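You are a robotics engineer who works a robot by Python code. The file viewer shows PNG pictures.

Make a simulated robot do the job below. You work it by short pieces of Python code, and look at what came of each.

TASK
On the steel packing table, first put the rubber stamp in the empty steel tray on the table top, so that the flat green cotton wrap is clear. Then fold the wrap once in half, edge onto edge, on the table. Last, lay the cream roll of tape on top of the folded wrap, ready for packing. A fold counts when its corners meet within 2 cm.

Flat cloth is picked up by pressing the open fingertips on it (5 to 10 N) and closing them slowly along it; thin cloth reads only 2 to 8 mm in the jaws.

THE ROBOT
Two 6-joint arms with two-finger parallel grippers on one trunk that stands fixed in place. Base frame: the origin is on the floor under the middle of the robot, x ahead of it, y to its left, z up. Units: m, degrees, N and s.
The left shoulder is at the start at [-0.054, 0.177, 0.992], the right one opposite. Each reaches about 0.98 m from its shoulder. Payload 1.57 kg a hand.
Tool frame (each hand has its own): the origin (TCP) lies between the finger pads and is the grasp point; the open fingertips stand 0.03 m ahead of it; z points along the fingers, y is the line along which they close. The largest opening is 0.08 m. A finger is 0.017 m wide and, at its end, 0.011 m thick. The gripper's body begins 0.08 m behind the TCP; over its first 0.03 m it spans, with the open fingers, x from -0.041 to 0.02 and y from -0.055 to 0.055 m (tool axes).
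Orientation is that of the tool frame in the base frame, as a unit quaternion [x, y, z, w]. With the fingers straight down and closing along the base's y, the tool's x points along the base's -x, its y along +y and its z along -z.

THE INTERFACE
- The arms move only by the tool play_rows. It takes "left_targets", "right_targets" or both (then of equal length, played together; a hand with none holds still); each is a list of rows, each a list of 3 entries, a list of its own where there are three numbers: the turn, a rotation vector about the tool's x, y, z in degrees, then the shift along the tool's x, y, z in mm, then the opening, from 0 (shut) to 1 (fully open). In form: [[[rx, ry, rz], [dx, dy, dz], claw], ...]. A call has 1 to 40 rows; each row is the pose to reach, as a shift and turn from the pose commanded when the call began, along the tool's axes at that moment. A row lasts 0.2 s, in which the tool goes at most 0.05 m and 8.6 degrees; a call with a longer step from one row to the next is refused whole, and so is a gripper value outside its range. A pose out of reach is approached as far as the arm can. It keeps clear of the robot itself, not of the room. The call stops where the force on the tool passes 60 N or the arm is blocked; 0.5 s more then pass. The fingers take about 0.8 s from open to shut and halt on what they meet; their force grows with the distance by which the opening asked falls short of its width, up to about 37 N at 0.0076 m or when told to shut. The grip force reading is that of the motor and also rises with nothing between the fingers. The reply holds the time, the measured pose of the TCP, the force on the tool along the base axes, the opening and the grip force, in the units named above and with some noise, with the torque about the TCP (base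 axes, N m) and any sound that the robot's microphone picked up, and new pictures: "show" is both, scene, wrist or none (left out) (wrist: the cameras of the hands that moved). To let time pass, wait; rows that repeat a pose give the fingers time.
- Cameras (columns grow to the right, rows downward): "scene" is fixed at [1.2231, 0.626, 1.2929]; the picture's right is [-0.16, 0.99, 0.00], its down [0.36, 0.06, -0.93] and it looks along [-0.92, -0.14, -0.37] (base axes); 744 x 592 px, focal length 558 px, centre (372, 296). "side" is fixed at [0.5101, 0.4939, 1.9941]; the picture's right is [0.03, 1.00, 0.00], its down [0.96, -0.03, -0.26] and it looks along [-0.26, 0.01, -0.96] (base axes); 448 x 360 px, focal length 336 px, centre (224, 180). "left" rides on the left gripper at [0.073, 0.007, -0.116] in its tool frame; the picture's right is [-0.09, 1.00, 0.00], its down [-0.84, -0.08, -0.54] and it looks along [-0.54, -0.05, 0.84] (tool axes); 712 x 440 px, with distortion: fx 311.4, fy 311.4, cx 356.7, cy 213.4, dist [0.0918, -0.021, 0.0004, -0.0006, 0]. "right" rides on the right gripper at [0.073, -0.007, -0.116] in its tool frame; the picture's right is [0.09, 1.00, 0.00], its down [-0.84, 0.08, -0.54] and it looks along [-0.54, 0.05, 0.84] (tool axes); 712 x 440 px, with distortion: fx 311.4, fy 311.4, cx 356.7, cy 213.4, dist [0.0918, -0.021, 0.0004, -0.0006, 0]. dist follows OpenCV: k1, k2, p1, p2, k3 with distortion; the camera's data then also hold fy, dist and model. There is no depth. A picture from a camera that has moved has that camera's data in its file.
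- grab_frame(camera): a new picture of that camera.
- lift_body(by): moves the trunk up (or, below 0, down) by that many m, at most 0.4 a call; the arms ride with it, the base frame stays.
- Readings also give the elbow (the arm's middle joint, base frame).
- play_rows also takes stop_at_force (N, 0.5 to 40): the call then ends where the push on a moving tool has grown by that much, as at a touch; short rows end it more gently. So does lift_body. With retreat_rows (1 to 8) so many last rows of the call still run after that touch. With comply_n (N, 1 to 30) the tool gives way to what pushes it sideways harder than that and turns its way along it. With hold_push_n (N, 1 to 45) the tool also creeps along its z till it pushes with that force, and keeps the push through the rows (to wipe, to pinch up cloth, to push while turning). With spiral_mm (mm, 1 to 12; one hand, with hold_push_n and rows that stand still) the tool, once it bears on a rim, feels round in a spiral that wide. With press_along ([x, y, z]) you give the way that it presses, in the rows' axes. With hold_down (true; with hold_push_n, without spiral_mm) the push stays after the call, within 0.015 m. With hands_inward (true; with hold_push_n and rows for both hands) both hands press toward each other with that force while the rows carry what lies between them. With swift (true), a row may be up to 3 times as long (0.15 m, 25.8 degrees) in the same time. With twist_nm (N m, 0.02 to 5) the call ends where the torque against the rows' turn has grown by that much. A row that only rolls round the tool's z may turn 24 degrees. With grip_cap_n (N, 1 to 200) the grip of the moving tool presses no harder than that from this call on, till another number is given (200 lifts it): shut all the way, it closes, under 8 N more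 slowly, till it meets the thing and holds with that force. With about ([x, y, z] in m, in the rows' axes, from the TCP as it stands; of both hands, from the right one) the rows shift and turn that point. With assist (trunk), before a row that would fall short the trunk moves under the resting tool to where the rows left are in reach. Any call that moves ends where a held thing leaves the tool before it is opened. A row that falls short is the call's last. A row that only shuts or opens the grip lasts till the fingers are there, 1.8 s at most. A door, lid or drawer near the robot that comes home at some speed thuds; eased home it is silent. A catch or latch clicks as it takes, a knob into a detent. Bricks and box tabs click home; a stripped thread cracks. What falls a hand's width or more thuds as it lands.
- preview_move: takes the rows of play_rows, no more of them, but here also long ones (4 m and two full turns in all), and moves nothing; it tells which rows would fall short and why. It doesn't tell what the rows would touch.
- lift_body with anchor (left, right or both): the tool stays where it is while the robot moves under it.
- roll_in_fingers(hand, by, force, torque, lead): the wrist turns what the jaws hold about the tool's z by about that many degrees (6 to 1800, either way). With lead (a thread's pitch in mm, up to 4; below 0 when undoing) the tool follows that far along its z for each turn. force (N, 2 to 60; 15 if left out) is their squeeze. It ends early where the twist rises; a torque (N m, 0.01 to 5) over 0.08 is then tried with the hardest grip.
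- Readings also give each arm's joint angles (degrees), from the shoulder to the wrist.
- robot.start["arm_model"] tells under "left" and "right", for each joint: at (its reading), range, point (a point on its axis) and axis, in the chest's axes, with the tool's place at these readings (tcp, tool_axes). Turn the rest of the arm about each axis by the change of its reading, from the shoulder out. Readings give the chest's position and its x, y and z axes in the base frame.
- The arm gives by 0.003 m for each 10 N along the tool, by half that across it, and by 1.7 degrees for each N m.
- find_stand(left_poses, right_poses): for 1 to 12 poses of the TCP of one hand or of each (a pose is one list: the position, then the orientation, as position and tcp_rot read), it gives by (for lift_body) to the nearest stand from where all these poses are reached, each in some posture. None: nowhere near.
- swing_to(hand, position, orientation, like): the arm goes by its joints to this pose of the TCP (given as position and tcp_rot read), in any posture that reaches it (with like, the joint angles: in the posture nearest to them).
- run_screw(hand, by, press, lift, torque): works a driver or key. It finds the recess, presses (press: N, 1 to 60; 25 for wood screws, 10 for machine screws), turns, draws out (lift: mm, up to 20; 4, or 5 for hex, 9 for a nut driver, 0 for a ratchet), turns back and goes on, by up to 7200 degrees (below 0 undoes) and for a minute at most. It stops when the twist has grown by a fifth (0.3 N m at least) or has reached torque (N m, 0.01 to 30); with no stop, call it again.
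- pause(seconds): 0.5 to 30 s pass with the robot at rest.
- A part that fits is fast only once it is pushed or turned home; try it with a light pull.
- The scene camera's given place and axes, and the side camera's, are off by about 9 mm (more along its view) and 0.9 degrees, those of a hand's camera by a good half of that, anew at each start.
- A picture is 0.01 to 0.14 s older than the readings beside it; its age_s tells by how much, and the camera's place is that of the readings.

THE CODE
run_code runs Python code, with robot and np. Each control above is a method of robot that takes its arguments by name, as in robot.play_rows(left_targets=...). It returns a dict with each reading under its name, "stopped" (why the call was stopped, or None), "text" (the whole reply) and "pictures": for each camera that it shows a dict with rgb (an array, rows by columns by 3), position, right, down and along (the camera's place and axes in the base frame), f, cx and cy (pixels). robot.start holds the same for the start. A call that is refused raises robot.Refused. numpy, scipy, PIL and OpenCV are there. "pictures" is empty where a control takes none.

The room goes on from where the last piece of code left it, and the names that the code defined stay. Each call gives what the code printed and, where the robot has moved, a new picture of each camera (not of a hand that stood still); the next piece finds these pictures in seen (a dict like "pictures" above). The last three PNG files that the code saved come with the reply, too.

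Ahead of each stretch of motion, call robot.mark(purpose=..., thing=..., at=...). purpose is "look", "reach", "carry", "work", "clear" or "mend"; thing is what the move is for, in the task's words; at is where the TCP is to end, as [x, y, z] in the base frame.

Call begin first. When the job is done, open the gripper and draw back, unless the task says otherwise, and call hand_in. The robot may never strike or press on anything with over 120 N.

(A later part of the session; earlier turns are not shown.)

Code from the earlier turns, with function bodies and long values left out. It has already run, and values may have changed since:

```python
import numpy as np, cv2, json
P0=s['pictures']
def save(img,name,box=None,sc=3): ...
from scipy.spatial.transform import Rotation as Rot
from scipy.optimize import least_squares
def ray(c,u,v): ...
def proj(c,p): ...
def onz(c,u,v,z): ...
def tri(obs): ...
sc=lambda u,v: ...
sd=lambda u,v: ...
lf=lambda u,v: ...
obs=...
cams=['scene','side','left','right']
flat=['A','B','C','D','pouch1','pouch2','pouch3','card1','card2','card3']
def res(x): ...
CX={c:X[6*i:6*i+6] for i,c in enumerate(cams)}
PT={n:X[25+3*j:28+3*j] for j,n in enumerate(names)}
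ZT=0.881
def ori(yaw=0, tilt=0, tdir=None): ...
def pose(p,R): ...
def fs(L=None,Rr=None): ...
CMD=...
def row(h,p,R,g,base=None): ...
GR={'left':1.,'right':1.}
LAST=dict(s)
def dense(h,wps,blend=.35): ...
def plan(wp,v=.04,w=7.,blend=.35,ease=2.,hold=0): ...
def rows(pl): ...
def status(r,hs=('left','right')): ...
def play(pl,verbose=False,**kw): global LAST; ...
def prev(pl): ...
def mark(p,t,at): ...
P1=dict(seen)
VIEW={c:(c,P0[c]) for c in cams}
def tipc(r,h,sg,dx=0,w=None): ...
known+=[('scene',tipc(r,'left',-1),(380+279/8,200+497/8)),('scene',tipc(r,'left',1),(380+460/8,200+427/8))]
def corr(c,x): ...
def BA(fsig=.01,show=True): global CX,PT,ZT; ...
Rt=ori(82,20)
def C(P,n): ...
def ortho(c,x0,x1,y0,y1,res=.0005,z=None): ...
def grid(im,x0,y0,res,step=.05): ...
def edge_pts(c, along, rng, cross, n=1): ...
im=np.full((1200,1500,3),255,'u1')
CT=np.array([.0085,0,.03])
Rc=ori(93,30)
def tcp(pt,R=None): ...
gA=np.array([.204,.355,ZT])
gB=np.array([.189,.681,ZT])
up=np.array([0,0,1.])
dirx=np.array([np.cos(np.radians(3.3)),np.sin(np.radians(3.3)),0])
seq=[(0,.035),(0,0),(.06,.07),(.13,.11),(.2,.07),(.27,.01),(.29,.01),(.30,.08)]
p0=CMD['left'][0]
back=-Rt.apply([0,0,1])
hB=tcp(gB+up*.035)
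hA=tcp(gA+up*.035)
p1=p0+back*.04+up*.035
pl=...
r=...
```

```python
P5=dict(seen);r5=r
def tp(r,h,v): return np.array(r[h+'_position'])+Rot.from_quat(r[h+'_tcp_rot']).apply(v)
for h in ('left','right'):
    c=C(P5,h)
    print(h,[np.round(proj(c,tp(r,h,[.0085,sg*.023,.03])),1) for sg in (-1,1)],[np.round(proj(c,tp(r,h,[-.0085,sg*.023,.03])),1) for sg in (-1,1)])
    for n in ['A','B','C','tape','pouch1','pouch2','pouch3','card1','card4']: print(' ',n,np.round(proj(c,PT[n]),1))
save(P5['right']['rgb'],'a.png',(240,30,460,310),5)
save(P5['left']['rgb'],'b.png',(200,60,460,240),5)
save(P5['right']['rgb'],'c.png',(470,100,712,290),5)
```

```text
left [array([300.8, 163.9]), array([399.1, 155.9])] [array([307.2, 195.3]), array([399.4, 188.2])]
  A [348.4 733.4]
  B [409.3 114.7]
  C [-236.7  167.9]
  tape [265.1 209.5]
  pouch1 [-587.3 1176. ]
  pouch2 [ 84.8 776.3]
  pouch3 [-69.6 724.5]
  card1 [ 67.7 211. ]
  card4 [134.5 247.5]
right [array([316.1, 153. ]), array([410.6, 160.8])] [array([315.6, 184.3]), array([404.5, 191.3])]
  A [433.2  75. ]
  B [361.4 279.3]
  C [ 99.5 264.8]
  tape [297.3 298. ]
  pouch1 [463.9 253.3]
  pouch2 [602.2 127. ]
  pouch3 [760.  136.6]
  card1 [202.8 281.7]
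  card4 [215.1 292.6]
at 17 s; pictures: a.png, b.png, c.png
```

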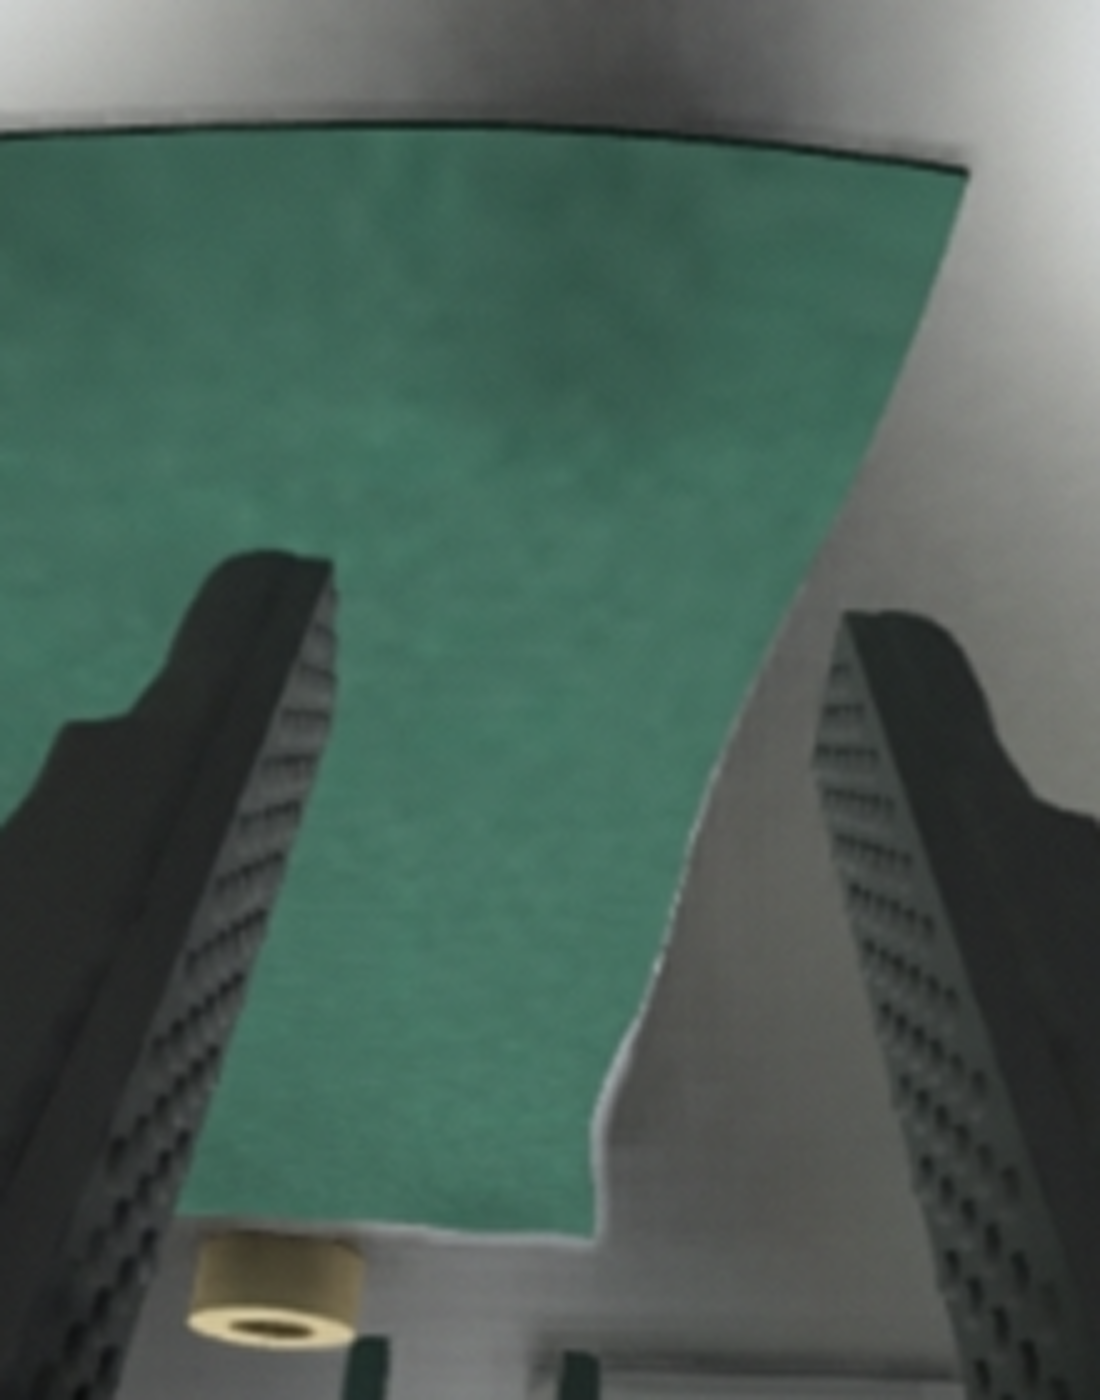

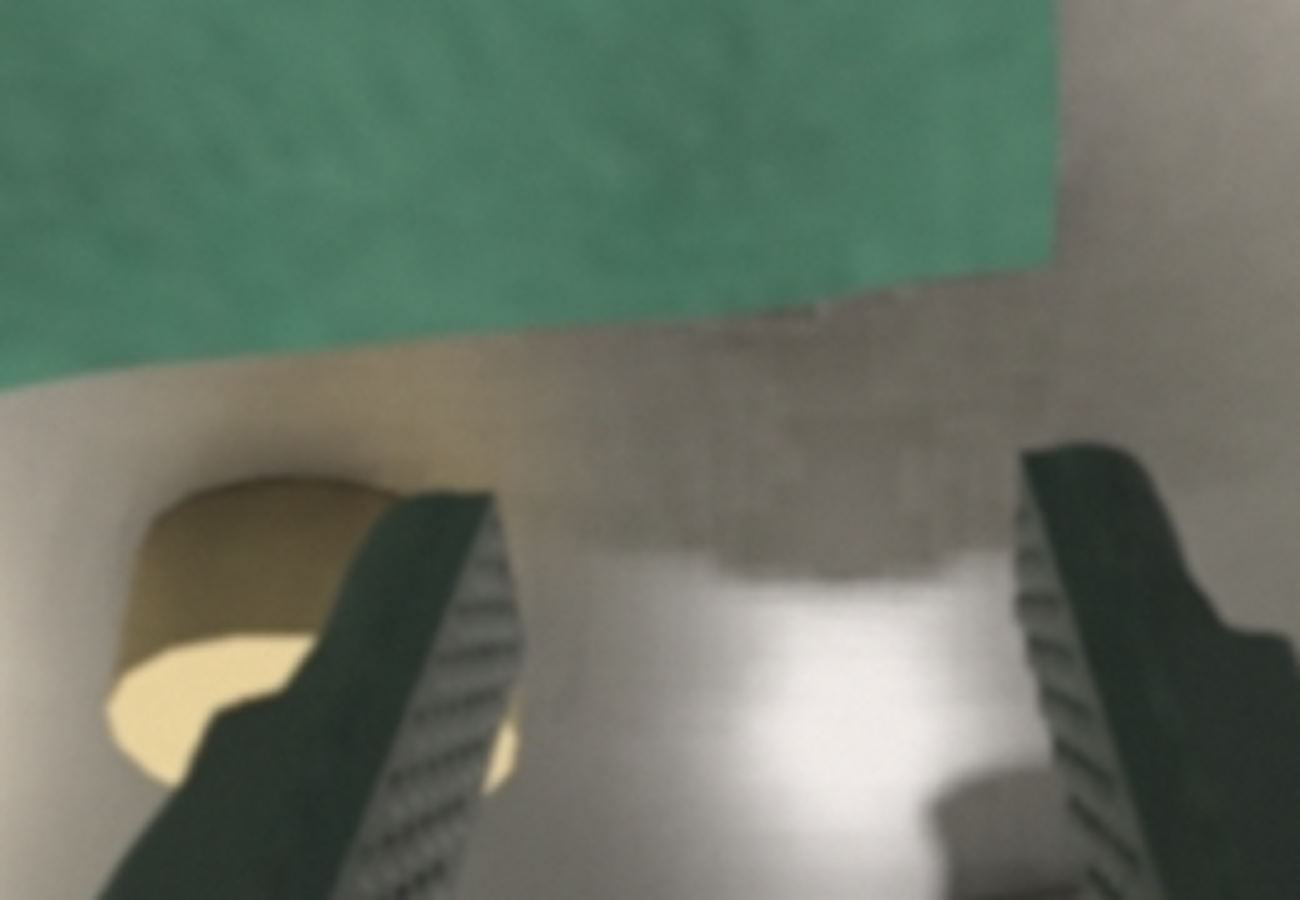

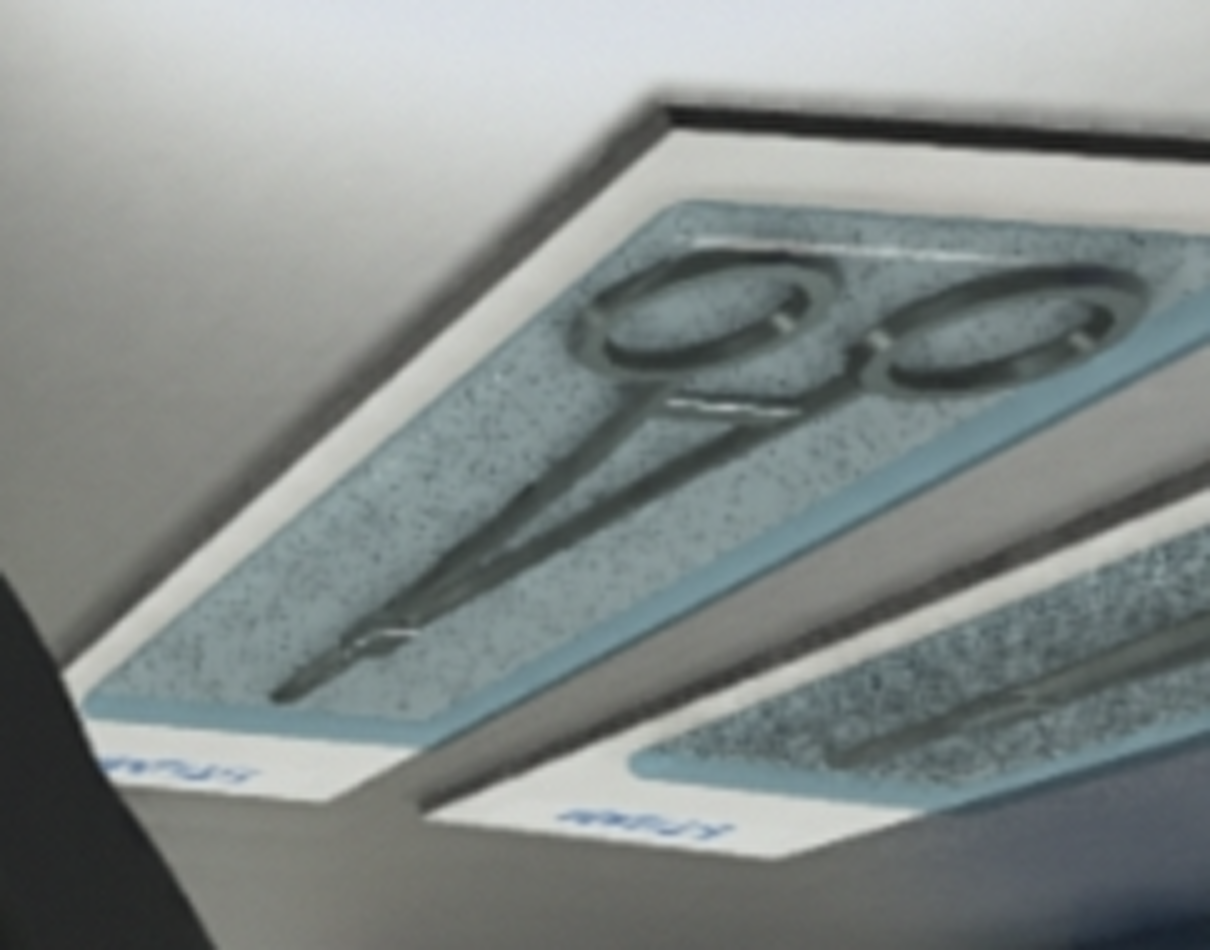

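```python
VIEW['l5']=('left',P5['left']);VIEW['r5']=('right',P5['right'])
obs['A']['r5']=(240+968/5,30+177/5)
obs['B']['r5']=(240+596/5,30+1237/5);obs['B']['l5']=(200+1052/5,60+265/5)
obs['C']['r5']=(94,260)
obs['tape']['r5']=(240+272/5,30+1328/5)
obs['pouch2']['r5']=(470+672/5,100+127/5)
obs['card1']['l5']=(66,209);obs['card4']['l5']=(133,246)
for v,h,sg,uv in [('r5','right',-1,(306.4,142.2)),('r5','right',1,(408.8,152.4)),('l5','left',-1,(299,158.4)),('l5','left',1,(404.4,150.6))]:
    known.append((v,tp(r5,h,[.0085,sg*.0235,.03]),uv))
def BA(fsig=.003,show=True):
    global CX,PT,ZT
    names=list(obs)
    def res(x):
        cx={c:x[7*i:7*i+7] for i,c in enumerate(cams)}
        cc={v:corr(p,cx[c]) for v,(c,p) in VIEW.items()}
        r=[]
        for i,c in enumerate(cams):
            k=1 if i<2 else .6
            r+=list(cx[c][:3]/(np.array([.005*k,.005*k,.015])))+list(cx[c][3:6]/(np.radians(.55)*k))+[cx[c][6]/fsig]
        zt=x[28]
        for j,n in enumerate(names):
            p=x[29+3*j:32+3*j]
            for c,uv in obs[n].items():
                r+=list((proj(cc[c],p)-uv)/(2. if n.startswith('tray') or n=='knob' else (.7 if c in('scene','side') else 1.)))
            if n in flat: r.append((p[2]-zt)/.001)
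        for c,p,uv in known: r+=list((proj(cc[c],p)-uv)/(.7 if c in('scene','side') else 2))
        return np.array(r)
    x0=np.r_[np.zeros(28),.88,np.concatenate([tri([(VIEW[c][1],uv) for c,uv in obs[n].items()])[0] for n in names])]
    f=least_squares(res,x0,x_scale=.01);X=f.x
    CX={c:X[7*i:7*i+7] for i,c in enumerate(cams)};ZT=X[28]
    PT={n:X[29+3*j:32+3*j] for j,n in enumerate(names)}
    print(f.cost,CX,ZT)
    if show:
        for n in names: print(n,PT[n],[np.round(proj(corr(VIEW[c][1],CX[VIEW[c][0]]),PT[n])-uv,1).tolist() for c,uv in obs[n].items()])
        print([np.round(proj(corr(VIEW[c][1],CX[VIEW[c][0]]),p)-uv,1).tolist() for c,p,uv in known])
BA()
def foot(im,x0,y0,res,g,R,w):
    for sg in(-1,1):
        a=g+R.apply([0,sg*w/2,0]);b=g+R.apply([0,sg*(w/2+.011),0])
        cv2.line(im,(int((a[1]-y0)/res),int((a[0]-x0)/res)),(int((b[1]-y0)/res),int((b[0]-x0)/res)),(255,0,0),2)
    return im
a=foot(grid(ortho(C(P5,'right'),.15,.28,.31,.42,.0002),.15,.31,.0002,.02),.15,.31,.0002,gA,Rc,.046)
b=foot(grid(ortho(C(P5,'left'),.14,.27,.62,.73,.0002),.14,.62,.0002,.02),.14,.62,.0002,gB,Rc,.046)
n=min(a.shape[0],b.shape[0]);save(np.hstack([a[:n],b[:n]]),'a.png',sc=1)
```

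```text
22.465523954247324 {'scene': array([ 0.0045,  0.    ,  0.002 ,  0.0045,  0.0003, -0.0065, -0.0003]), 'side': array([ 0.0019,  0.0015, -0.0001,  0.0032,  0.0093,  0.0076, -0.0001]), 'left': array([ 0.0004,  0.003 ,  0.0163, -0.0012,  0.0049, -0.0054,  0.0006]), 'right': array([-0.0001,  0.0047,  0.0129, -0.0064, -0.0031, -0.0079, -0.0005])} 0.8813019941948507
A [0.1738 0.3341 0.881 ] [[0.0, -0.5], [0.1, -0.2], [-0.1, -0.1]]
B [0.158  0.6937 0.882 ] [[0.2, 0.0], [-0.0, -0.2], [0.8, -0.2], [0.3, -0.5], [-0.9, 0.2], [-0.3, -0.5]]
C [0.5209 0.715  0.8814] [[0.1, 0.2], [-0.0, 0.0], [-0.6, -0.1], [0.2, 0.4]]
D [0.5358 0.356  0.8805] [[-0.2, -0.2], [-0.1, 0.1], [0.3, 0.8], [0.3, -0.1]]
knob [0.2269 0.5909 0.9419] [[0.1, -0.5], [0.3, 0.8], [0.3, 0.4], [0.1, -0.4]]
tape [0.2514 0.7531 0.9034] [[0.5, 0.1], [0.1, -0.3], [-1.1, 0.6], [0.8, -0.1], [-0.3, 0.2]]
pouch1 [0.0626 0.552  0.8816] [[-0.4, 0.3], [0.6, -0.0], [0.0, -0.1]]
pouch2 [0.0754 0.3541 0.8821] [[-0.1, -0.8], [0.0, -0.0], [0.8, -0.5], [-0.2, -0.7]]
pouch3 [-0.0041  0.3479  0.8815] [[0.1, 0.3], [-0.1, -0.5], [-0.0, 0.1]]
card1 [0.407  0.7815 0.8805] [[-0.3, -0.0], [0.1, -0.1], [0.2, 0.1], [-0.2, 0.6]]
card2 [0.5344 0.856  0.8816] [[0.1, -0.1], [-0.2, 0.2], [0.1, -0.6]]
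card3 [0.534  0.781  0.8813] [[0.1, -0.1], [0.2, 0.1], [-0.2, -0.3]]
tray1 [-0.0596  0.812   0.9161] [[-0.1, 0.0], [0.2, -0.0]]
tray2 [-0.1141  0.957   0.914 ] [[-0.3, 0.1], [0.4, 0.0]]
tray3 [0.1123 1.0321 0.9142] [[0.1, -0.0], [-0.3, -0.0]]
tray4 [0.171  0.8793 0.9159] [[0.9, -0.2], [-1.6, 0.0]]
card4 [0.4075 0.8575 0.8809] [[-0.2, -0.1], [-0.1, 0.1], [-0.2, 0.1], [0.2, 0.8]]
[[-0.9, -0.2], [-0.8, -0.3], [0.1, 0.3], [-0.3, 0.2], [0.1, -0.1], [0.1, 0.2], [0.1, 0.1], [0.7, 0.8], [0.5, 0.4], [2.1, 1.9], [-0.3, 1.1], [0.7, 1.2], [-2.3, 0.8]]
at 17 s; pictures: a.png
```

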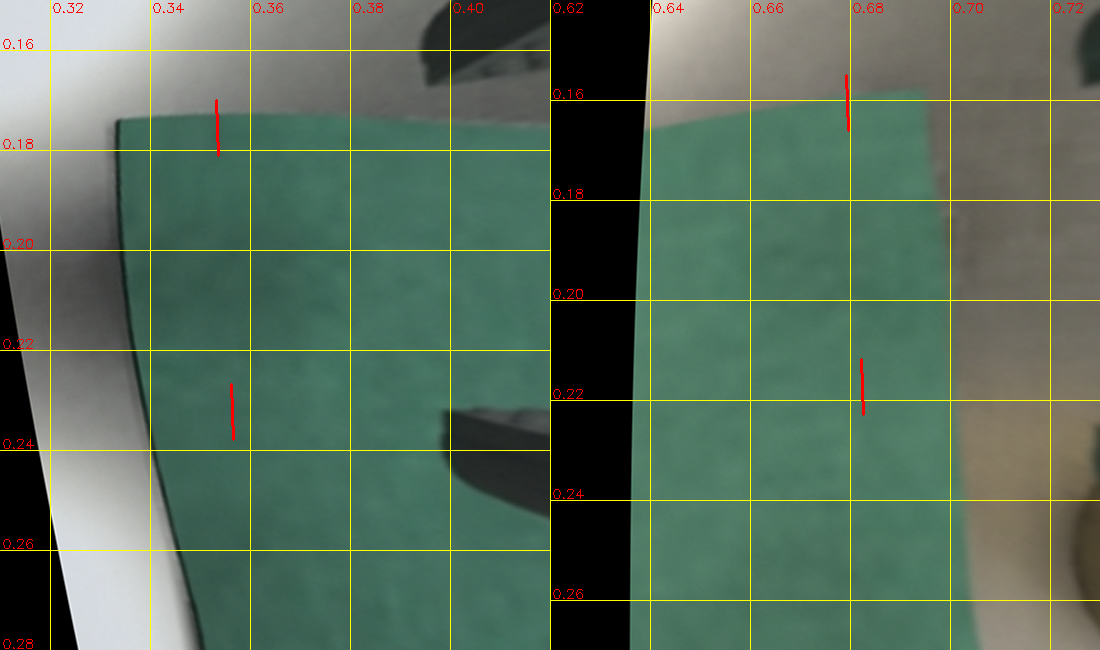

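```python
def sync(hs=('left','right')):
    for h in hs: CMD[h]=(np.array(LAST[h+'_position']),CMD[h][1])
sync()
gA=np.array([.2035,.354,ZT]);gB=np.array([.191,.680,ZT])
mark('reach','green cotton wrap',tcp(gB))
pl=plan({'left':[(tcp(gB+up*.004),Rc,.575)],'right':[(tcp(gA+up*.004),Rc,.575)]},v=.015,ease=1)
r=play(pl,grip_cap_n=200,show='none')
pa=Rc.inv().apply([0,0,-1]).tolist();print(pa)
pl={h:[(CMD[h][0],CMD[h][1],.575)]*5 for h in ('left','right')}
r=play(pl,hold_push_n=7,press_along=pa,verbose=True)
```

```text
t 18.5 stopped None
left [0.1893 0.6707 0.9155] cmd [0.1914 0.6724 0.9155] dR [-0.   0.3  0.1] F [0.9, 0.0, 0.3] w 0.0459 gf 0.0 j [59.1, 15.3, 0.0, 125.3, -11.2, 61.7, 38.8]
right [0.2039 0.3447 0.9157] cmd [0.2039 0.3464 0.9155] dR [-0.   0.2 -0. ] F [0.3, 0.3, -0.8] w 0.0461 gf 0.1 j [-59.3, 19.5, 0.0, 123.2, 11.1, 61.4, -38.8]
[0.5, -2.7755575615628914e-17, 0.8660254037844387]
time: 19.8
left_position: [0.1903, 0.6691, 0.9114]
left_tcp_rot: [0.7, -0.666, -0.188, -0.177]
left_contact_force: [0.5, 1.2, 5.3]
left_mean force: [0.19, 0.33, 3.7]
left_torque: [0.05, 0.06, 0.01]
left_gripper_width: 0.0459
left_finger_force: 0.1
left_joint angles: [58.9, 15.8, 0.0, 126.1, -11.5, 61.6, 39.0]
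left_elbow: [0.0398, 0.2542, 1.3131]
right_position: [0.2031, 0.3447, 0.9112]
right_tcp_rot: [0.7, -0.665, -0.189, -0.179]
right_contact_force: [0.5, 1.5, 9.1]
right_mean force: [0.48, 0.23, 3.48]
right_torque: [0.08, 0.06, -0.01]
right_gripper_width: 0.0459
right_finger_force: 0.0
right_joint angles: [-59.2, 20.0, 0.0, 124.0, 11.5, 61.3, -39.0]
right_elbow: [0.0497, -0.0744, 1.303]
left joints allow a turn about the tool's z of: [210.0, -130.0]
right joints allow a turn about the tool's z of: [210.0, -130.0]
trunk travel left (down, up): [-0.275, 0.053]
chest position: [-0.0839, -0.0007, 0.9962]
chest axes: [[0.9899, 0.0001, -0.1416], [0.0, 1.0, 0.0006], [0.1416, -0.0006, 0.9899]]
t 19.8 stopped None
left [0.1903 0.6691 0.9114] cmd [0.1903 0.6691 0.9114] dR [0. 0. 0.] F [0.5, 1.2, 5.3] w 0.0459 gf 0.1 j [58.9, 15.8, 0.0, 126.1, -11.5, 61.6, 39.0]
right [0.2031 0.3447 0.9112] cmd [0.2031 0.3447 0.9112] dR [0. 0. 0.] F [0.5, 1.5, 9.1] w 0.0459 gf 0.0 j [-59.2, 20.0, 0.0, 124.0, 11.5, 61.3, -39.0]
at 20 s; pictures: scene, right, left, side
```

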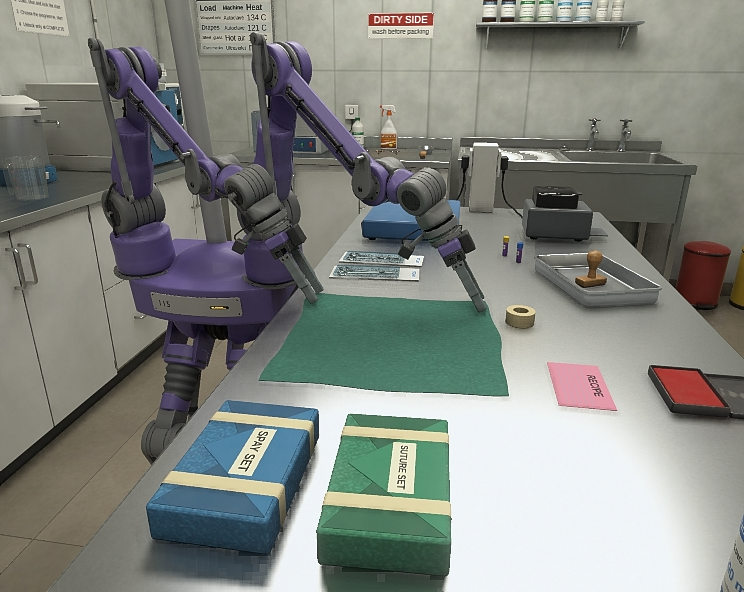

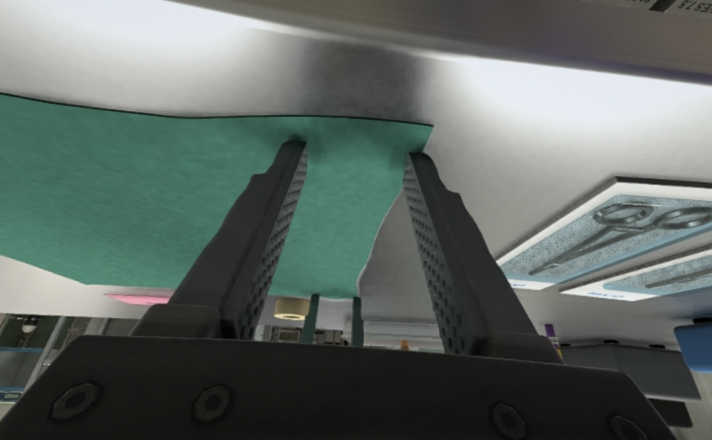

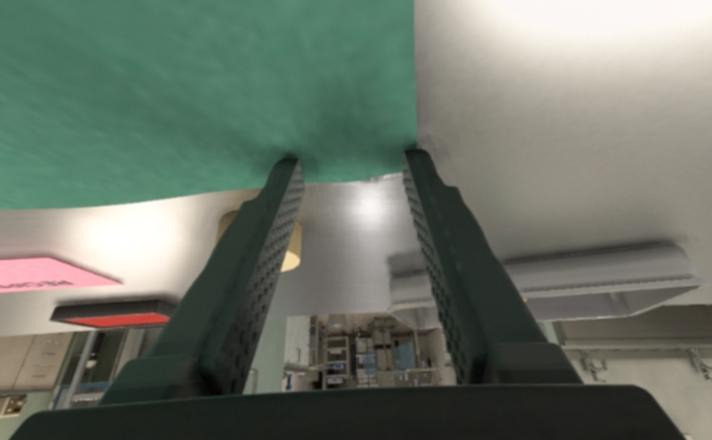

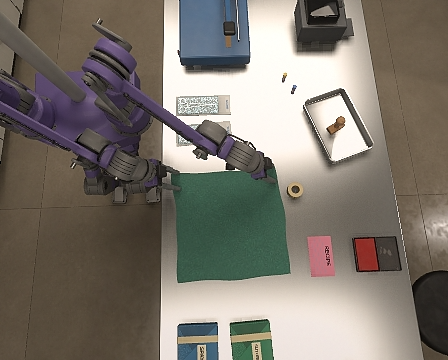

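```python
P6=dict(seen);r6=r
mark('work','green cotton wrap',CMD['left'][0])
gs=list(np.linspace(.575,0,13)[1:])+[0]
pl={h:[(CMD[h][0],CMD[h][1],float(x)) for x in gs] for h in ('left','right')}
r=play(pl,hold_push_n=7,press_along=pa)
```

```text
t 29.6 stopped None
left [0.1902 0.669  0.9113] cmd [0.1902 0.669  0.9113] dR [0. 0. 0.] F [-1.6, 0.1, 7.5] w 0.0029 gf 8.3 j [58.9, 15.8, 0.0, 126.3, -11.5, 61.5, 39.4]
right [0.2031 0.3443 0.9111] cmd [0.2031 0.3443 0.9111] dR [0. 0. 0.] F [1.0, -1.1, 7.4] w 0.002 gf 37.2 j [-59.1, 19.9, 0.0, 124.1, 11.5, 61.2, -38.7]
at 30 s; pictures: scene, right, left, side
```

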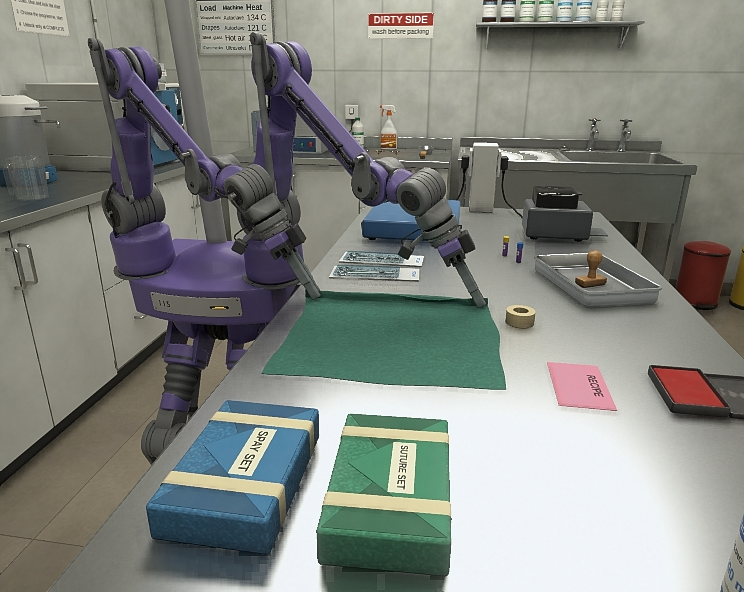

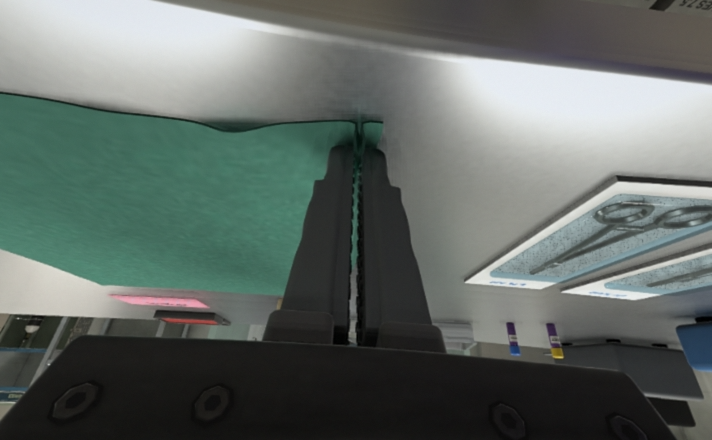

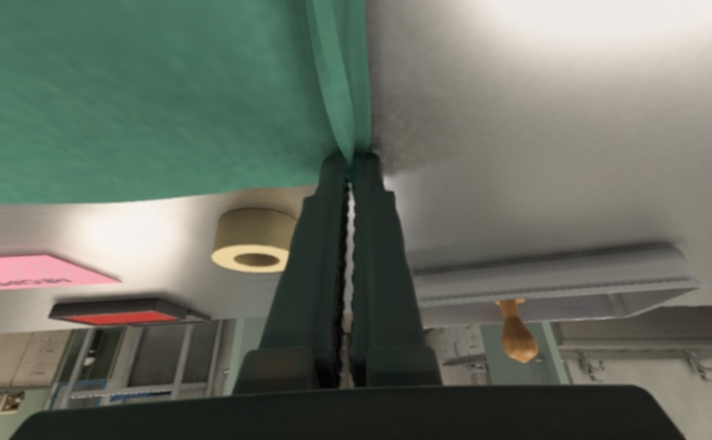

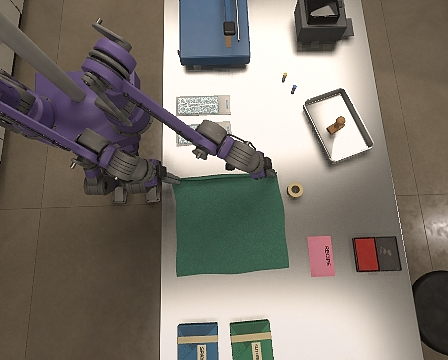

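```python
P7=dict(seen);r7=r
rr=robot.pause(seconds=.5);print(rr['left_gripper_width'],rr['left_finger_force'],rr['right_gripper_width'],rr['right_finger_force'],rr['left_contact_force'],rr['right_contact_force'])
save(P7['right']['rgb'],'a.png',(200,80,420,220),6)
save(P7['left']['rgb'],'b.png',(260,0,440,240),5)
save(P7['scene']['rgb'],'c.png',(250,270,530,400),5)
```

```text
0.0029 7.8 0.002 37.0 [-1.6, 0.7, 7.4] [0.7, -0.1, 8.7]
at 30 s; pictures: scene, side, a.png, b.png, c.png
```

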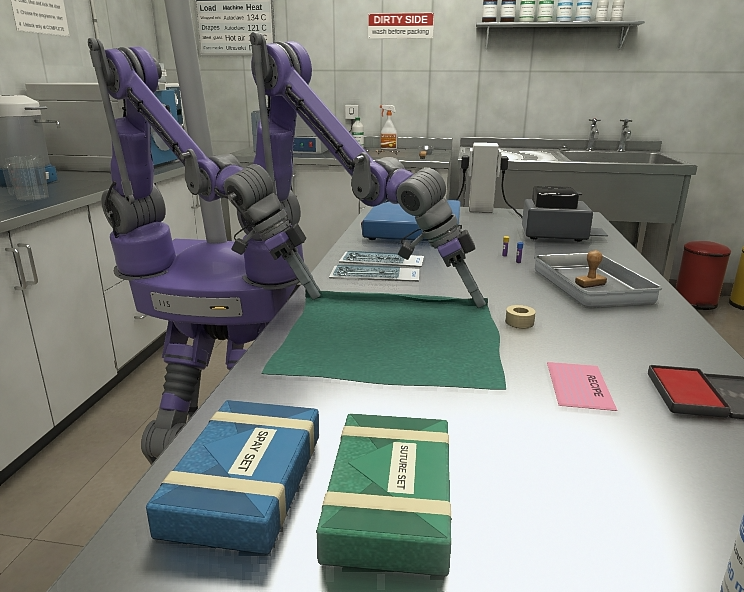

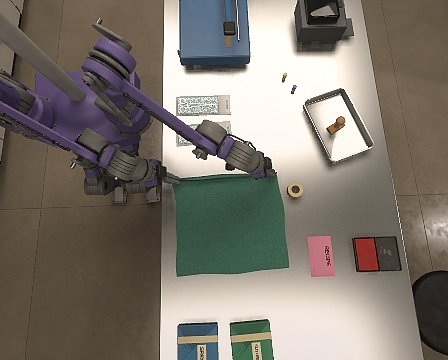

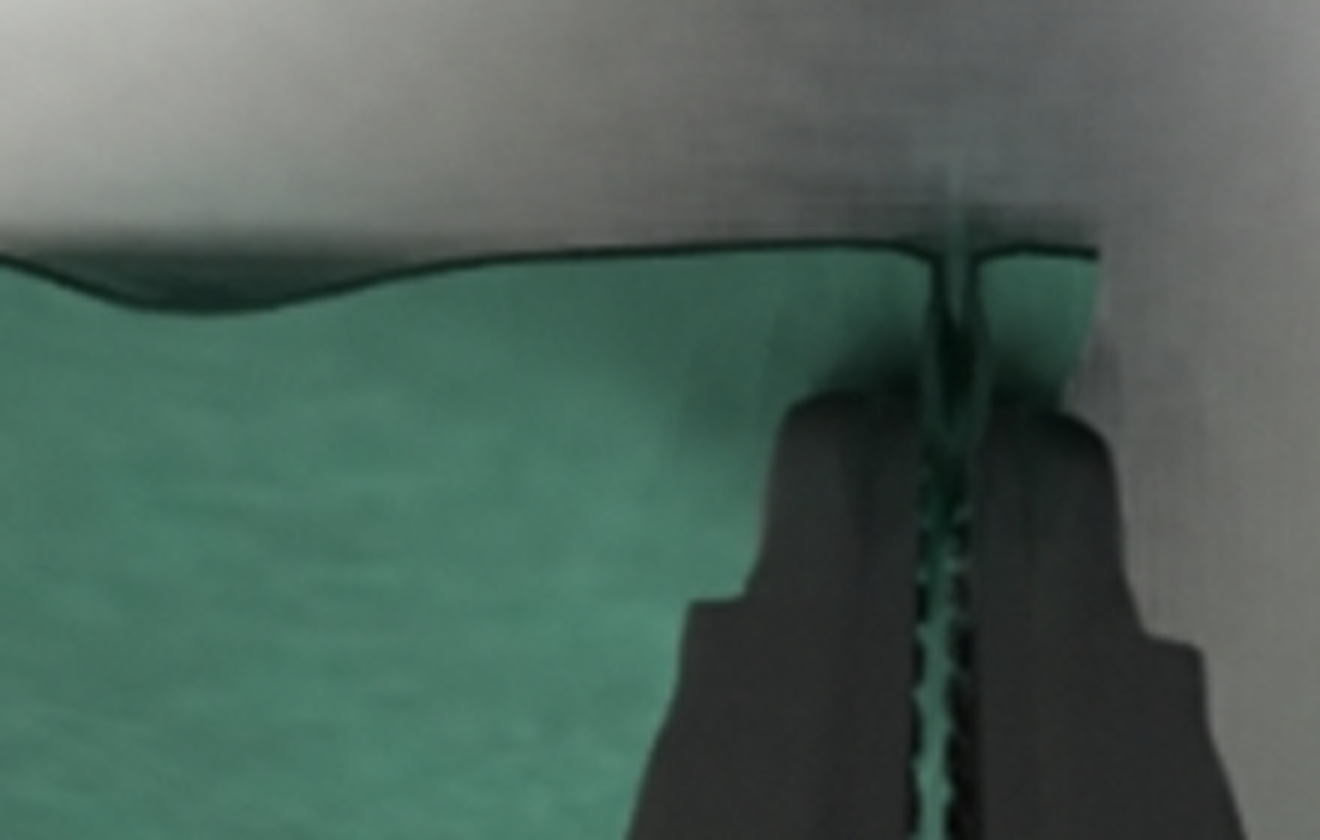

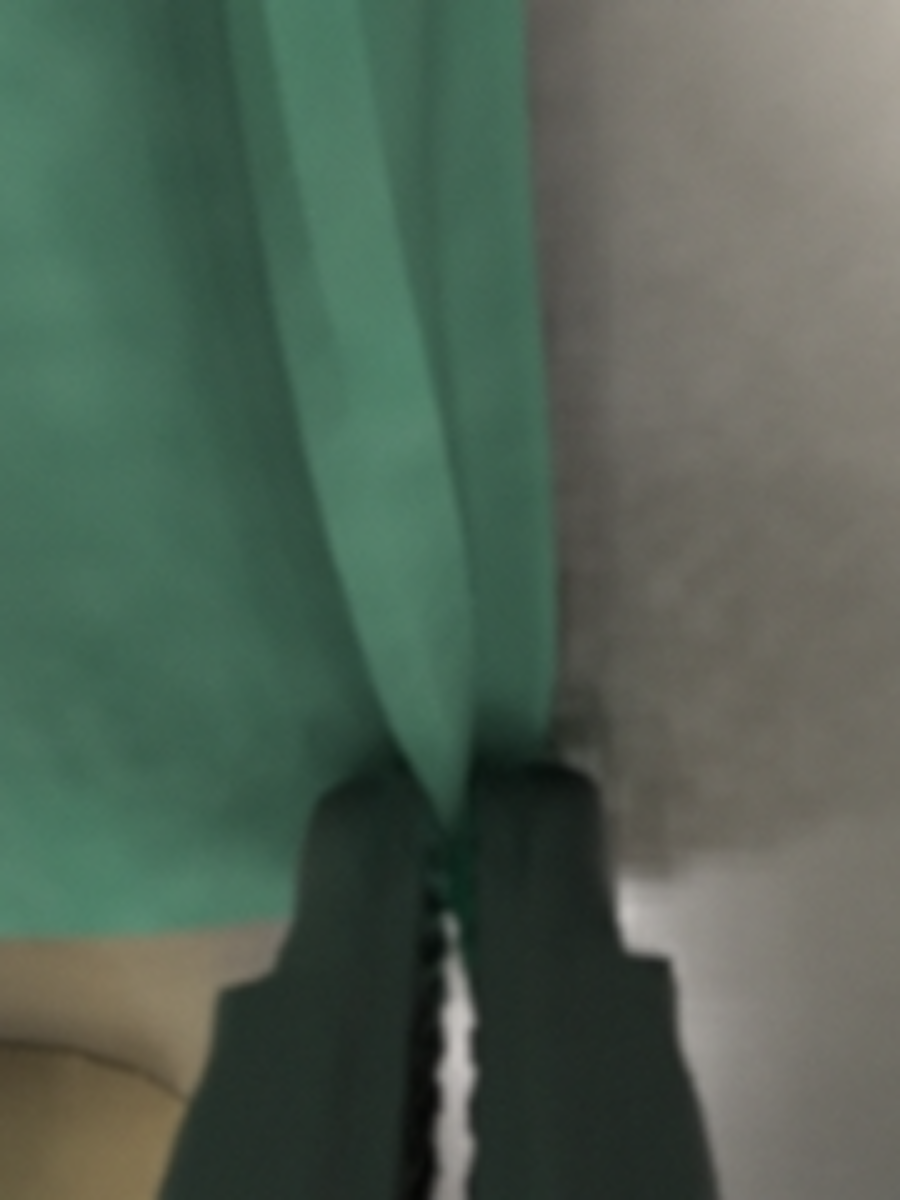

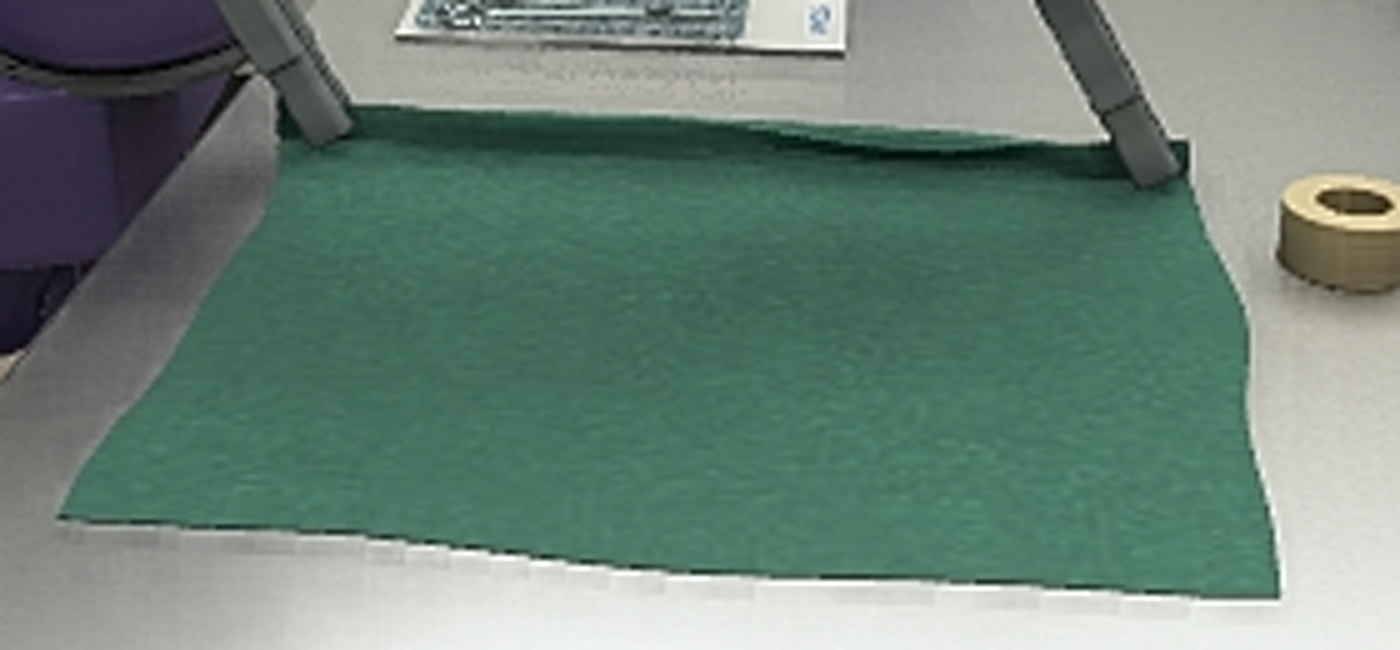

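```python
Dn=onz(C(P7,'scene'),261.8,373.6,ZT);Cn=onz(C(P7,'scene'),506.2,389.6,ZT);print(Dn,Cn)
A0,B0=PT['A'].copy(),PT['B'].copy()
mA=tp(r7,'right',CT)+dirx*.023;mB=tp(r7,'left',CT)+dirx*.023
def mirror(Dn,Cn,m):
    e=(B0-A0)[:2];e/=np.linalg.norm(e);n=np.array([e[1],-e[0]])
    e2=(Cn-Dn)[:2];e2/=np.linalg.norm(e2);n2=np.array([e2[1],-e2[0]])
    d=(m-(A0+B0)/2)[:2]
    return np.r_[(Dn+Cn)[:2]/2+(d@e)*e2-(d@n)*n2,ZT]
tA,tB=mirror(Dn,Cn,mA),mirror(Dn,Cn,mB)
print(mA,mB,tA,tB,np.linalg.norm(tA-tB),np.linalg.norm(tp(r7,'right',CT)-tp(r7,'left',CT)))
for h in('left','right'): CMD[h]=(np.array(r7[h+'_position'])-[0,0,.0015],Rot.from_quat(r7[h+'_tcp_rot']))
S={'right':tp(r7,'right',CT),'left':tp(r7,'left',CT)}
lat=np.array([-dirx[1],dirx[0],0])
E={'right':tA-dirx*.006+lat*.001,'left':tB-dirx*.006-lat*.001}
def arc(h,u): 
    p=S[h]+(E[h]-S[h])*u;p[2]=ZT+.010*u+.103*np.sin(np.pi*u);return tcp(p)
us=np.linspace(0,.9,19)[1:]
pl=plan({h:[(arc(h,u),Rc,0) for u in us] for h in('left','right')},v=.02,blend=0)
if 'every row' in prev(pl):
    mark('work','green cotton wrap',arc('left',1))
    r=play(pl)
```

```text
[0.5181 0.3538 0.8813] [0.5041 0.7125 0.8813]
[0.2256 0.3534 0.8809] [0.2128 0.678  0.8811] [0.4648 0.3683 0.8813] [0.4508 0.6929 0.8813] 0.32487109775644063 0.32487114646581333
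18 rows: every row is in reach
t 34.2 stopped None
left [0.4174 0.6837 0.9513] cmd [0.4197 0.6824 0.9524] dR [-0.2  0.2  0.2] F [0.4, -0.4, -0.9] w 0.0028 gf 7.6 j [41.4, 34.2, 0.0, 102.5, -19.7, 66.5, 57.7]
right [0.4343 0.3618 0.9516] cmd [0.4336 0.3597 0.9524] dR [-0.2  0.2 -0.1] F [-0.2, 0.3, 1.0] w 0.002 gf 37.0 j [-42.5, 40.4, 0.0, 97.9, 19.2, 66.1, -57.0]
at 34 s; pictures: scene, right, left, side
```

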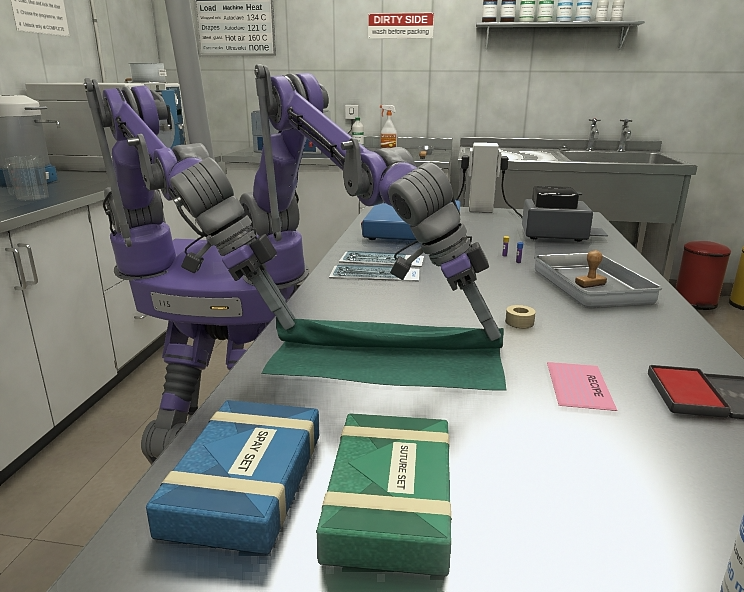

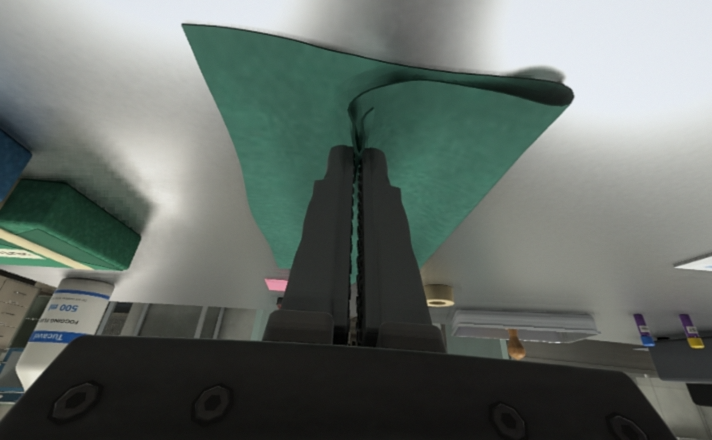

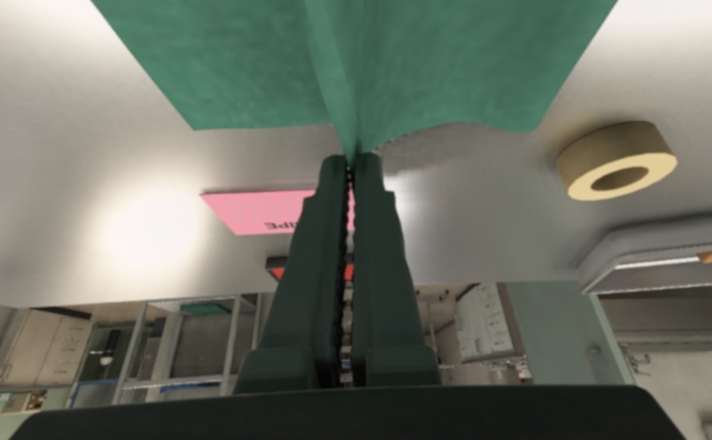

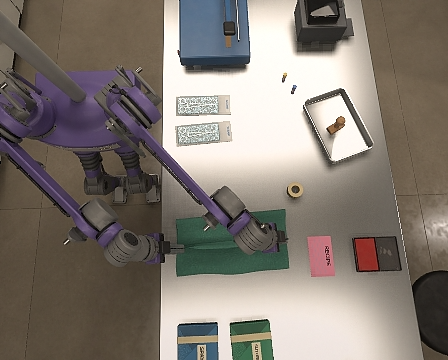

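```python
P8=dict(seen);r8=r
save(P8['right']['rgb'],'a.png',(160,0,600,200),3)
save(P8['scene']['rgb'],'b.png',(250,290,530,400),5)
save(P8['side']['rgb'],'c.png',(160,195,310,290),8)
print('D',onz(C(P8,'right'),181.5,24.5,ZT),'C',onz(C(P8,'left'),194,130,ZT))
print('fold',onz(C(P8,'right'),573,95,ZT+.006),onz(C(P8,'left'),537,130,ZT+.006))
```

```text
D [0.5172 0.3543 0.8813] C [0.5046 0.7152 0.8813]
fold [0.3361 0.3537 0.8873] [0.3099 0.7236 0.8873]
at 34 s; pictures: a.png, b.png, c.png
```

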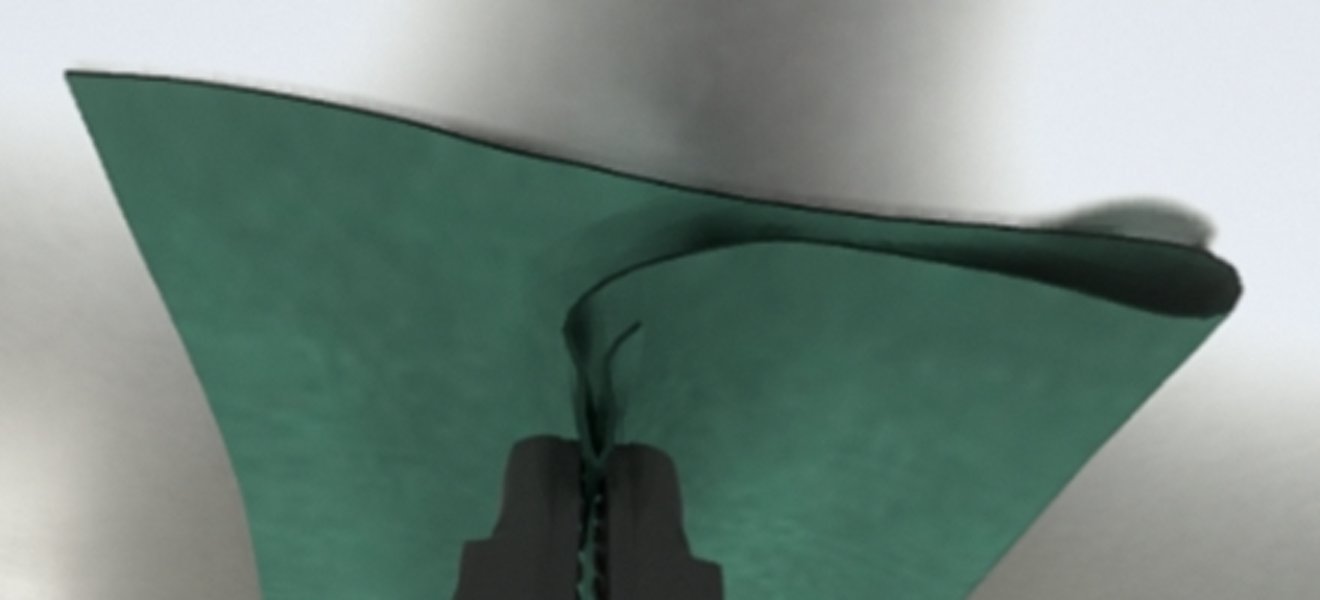

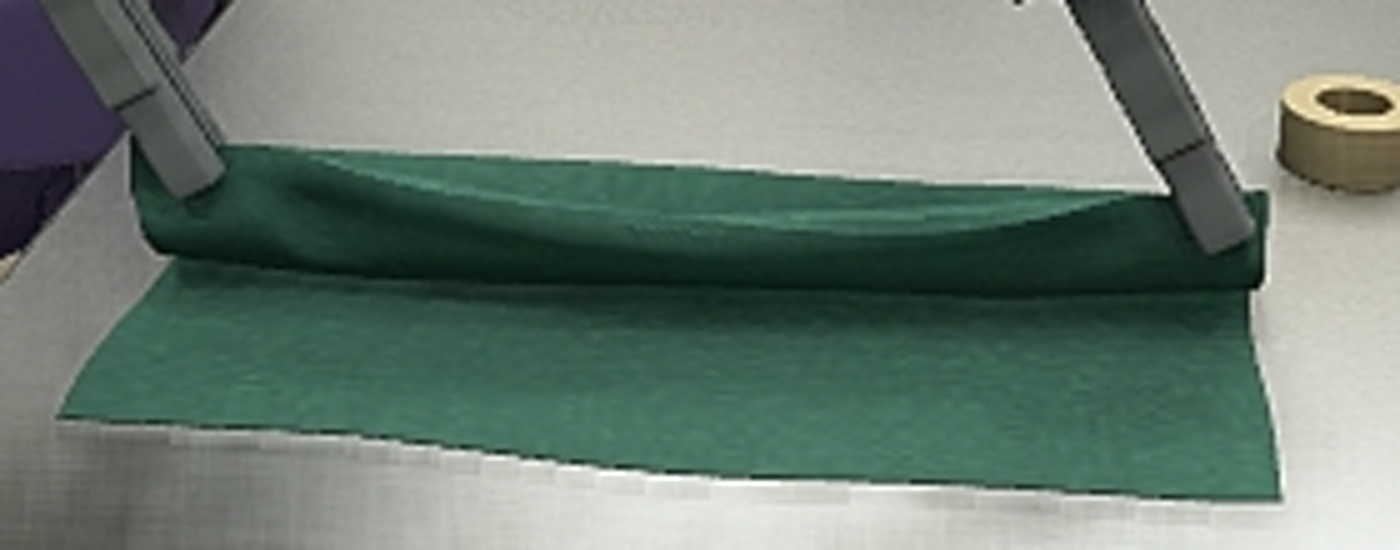

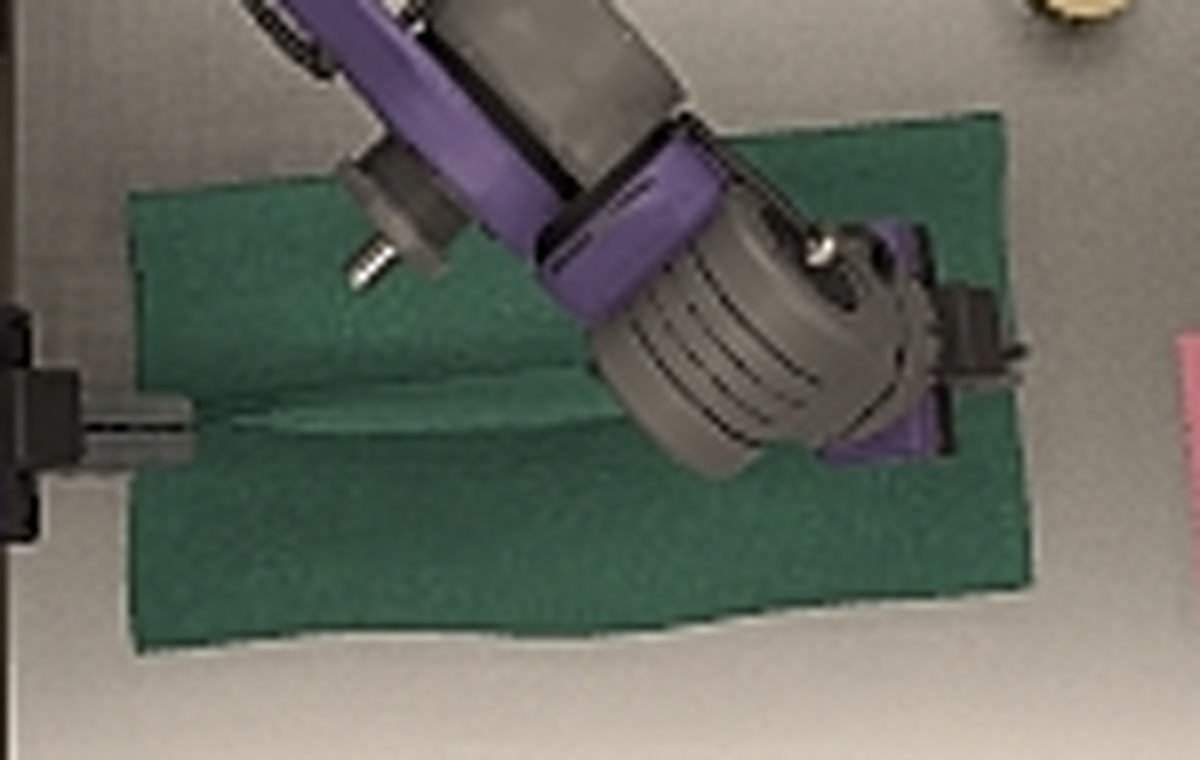

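```python
print('fold',onz(C(P8,'side'),176,219.4,ZT+.008),onz(C(P8,'side'),285.3,209.1,ZT+.008))
Dn=np.array([.5175,.3542,ZT]);Cn=np.array([.5044,.7140,ZT])
tA,tB=mirror(Dn,Cn,mA),mirror(Dn,Cn,mB);print(tA,tB)
sync()
E={'right':tA-dirx*.006+up*.010,'left':tB-dirx*.006+up*.010}
pl=plan({h:[(tcp(E[h]),Rc,0)] for h in('left','right')},v=.012,ease=1)
r=play(pl)
print(tp(r,'right',CT),tp(r,'left',CT))
```

```text
fold [0.3351 0.3519 0.8893] [0.3143 0.7154 0.8893]
[0.4643 0.3694 0.8813] [0.451  0.694  0.8813]
t 35.6 stopped None
left [0.4461 0.686  0.9223] cmd [0.4455 0.686  0.9215] dR [-0.3  0.2  0.1] F [0.7, -0.3, -0.4] w 0.0028 gf 7.6 j [39.5, 39.8, 0.0, 103.3, -20.4, 67.2, 59.7]
right [0.4588 0.362  0.9216] cmd [0.4587 0.3614 0.9215] dR [-0.2  0.2 -0.1] F [0.4, 0.0, -0.6] w 0.002 gf 36.9 j [-40.8, 45.2, 0.0, 98.9, 20.0, 66.7, -58.7]
[0.4583 0.3695 0.8913] [0.4456 0.6935 0.892 ]
at 36 s; pictures: scene, right, left, side
```

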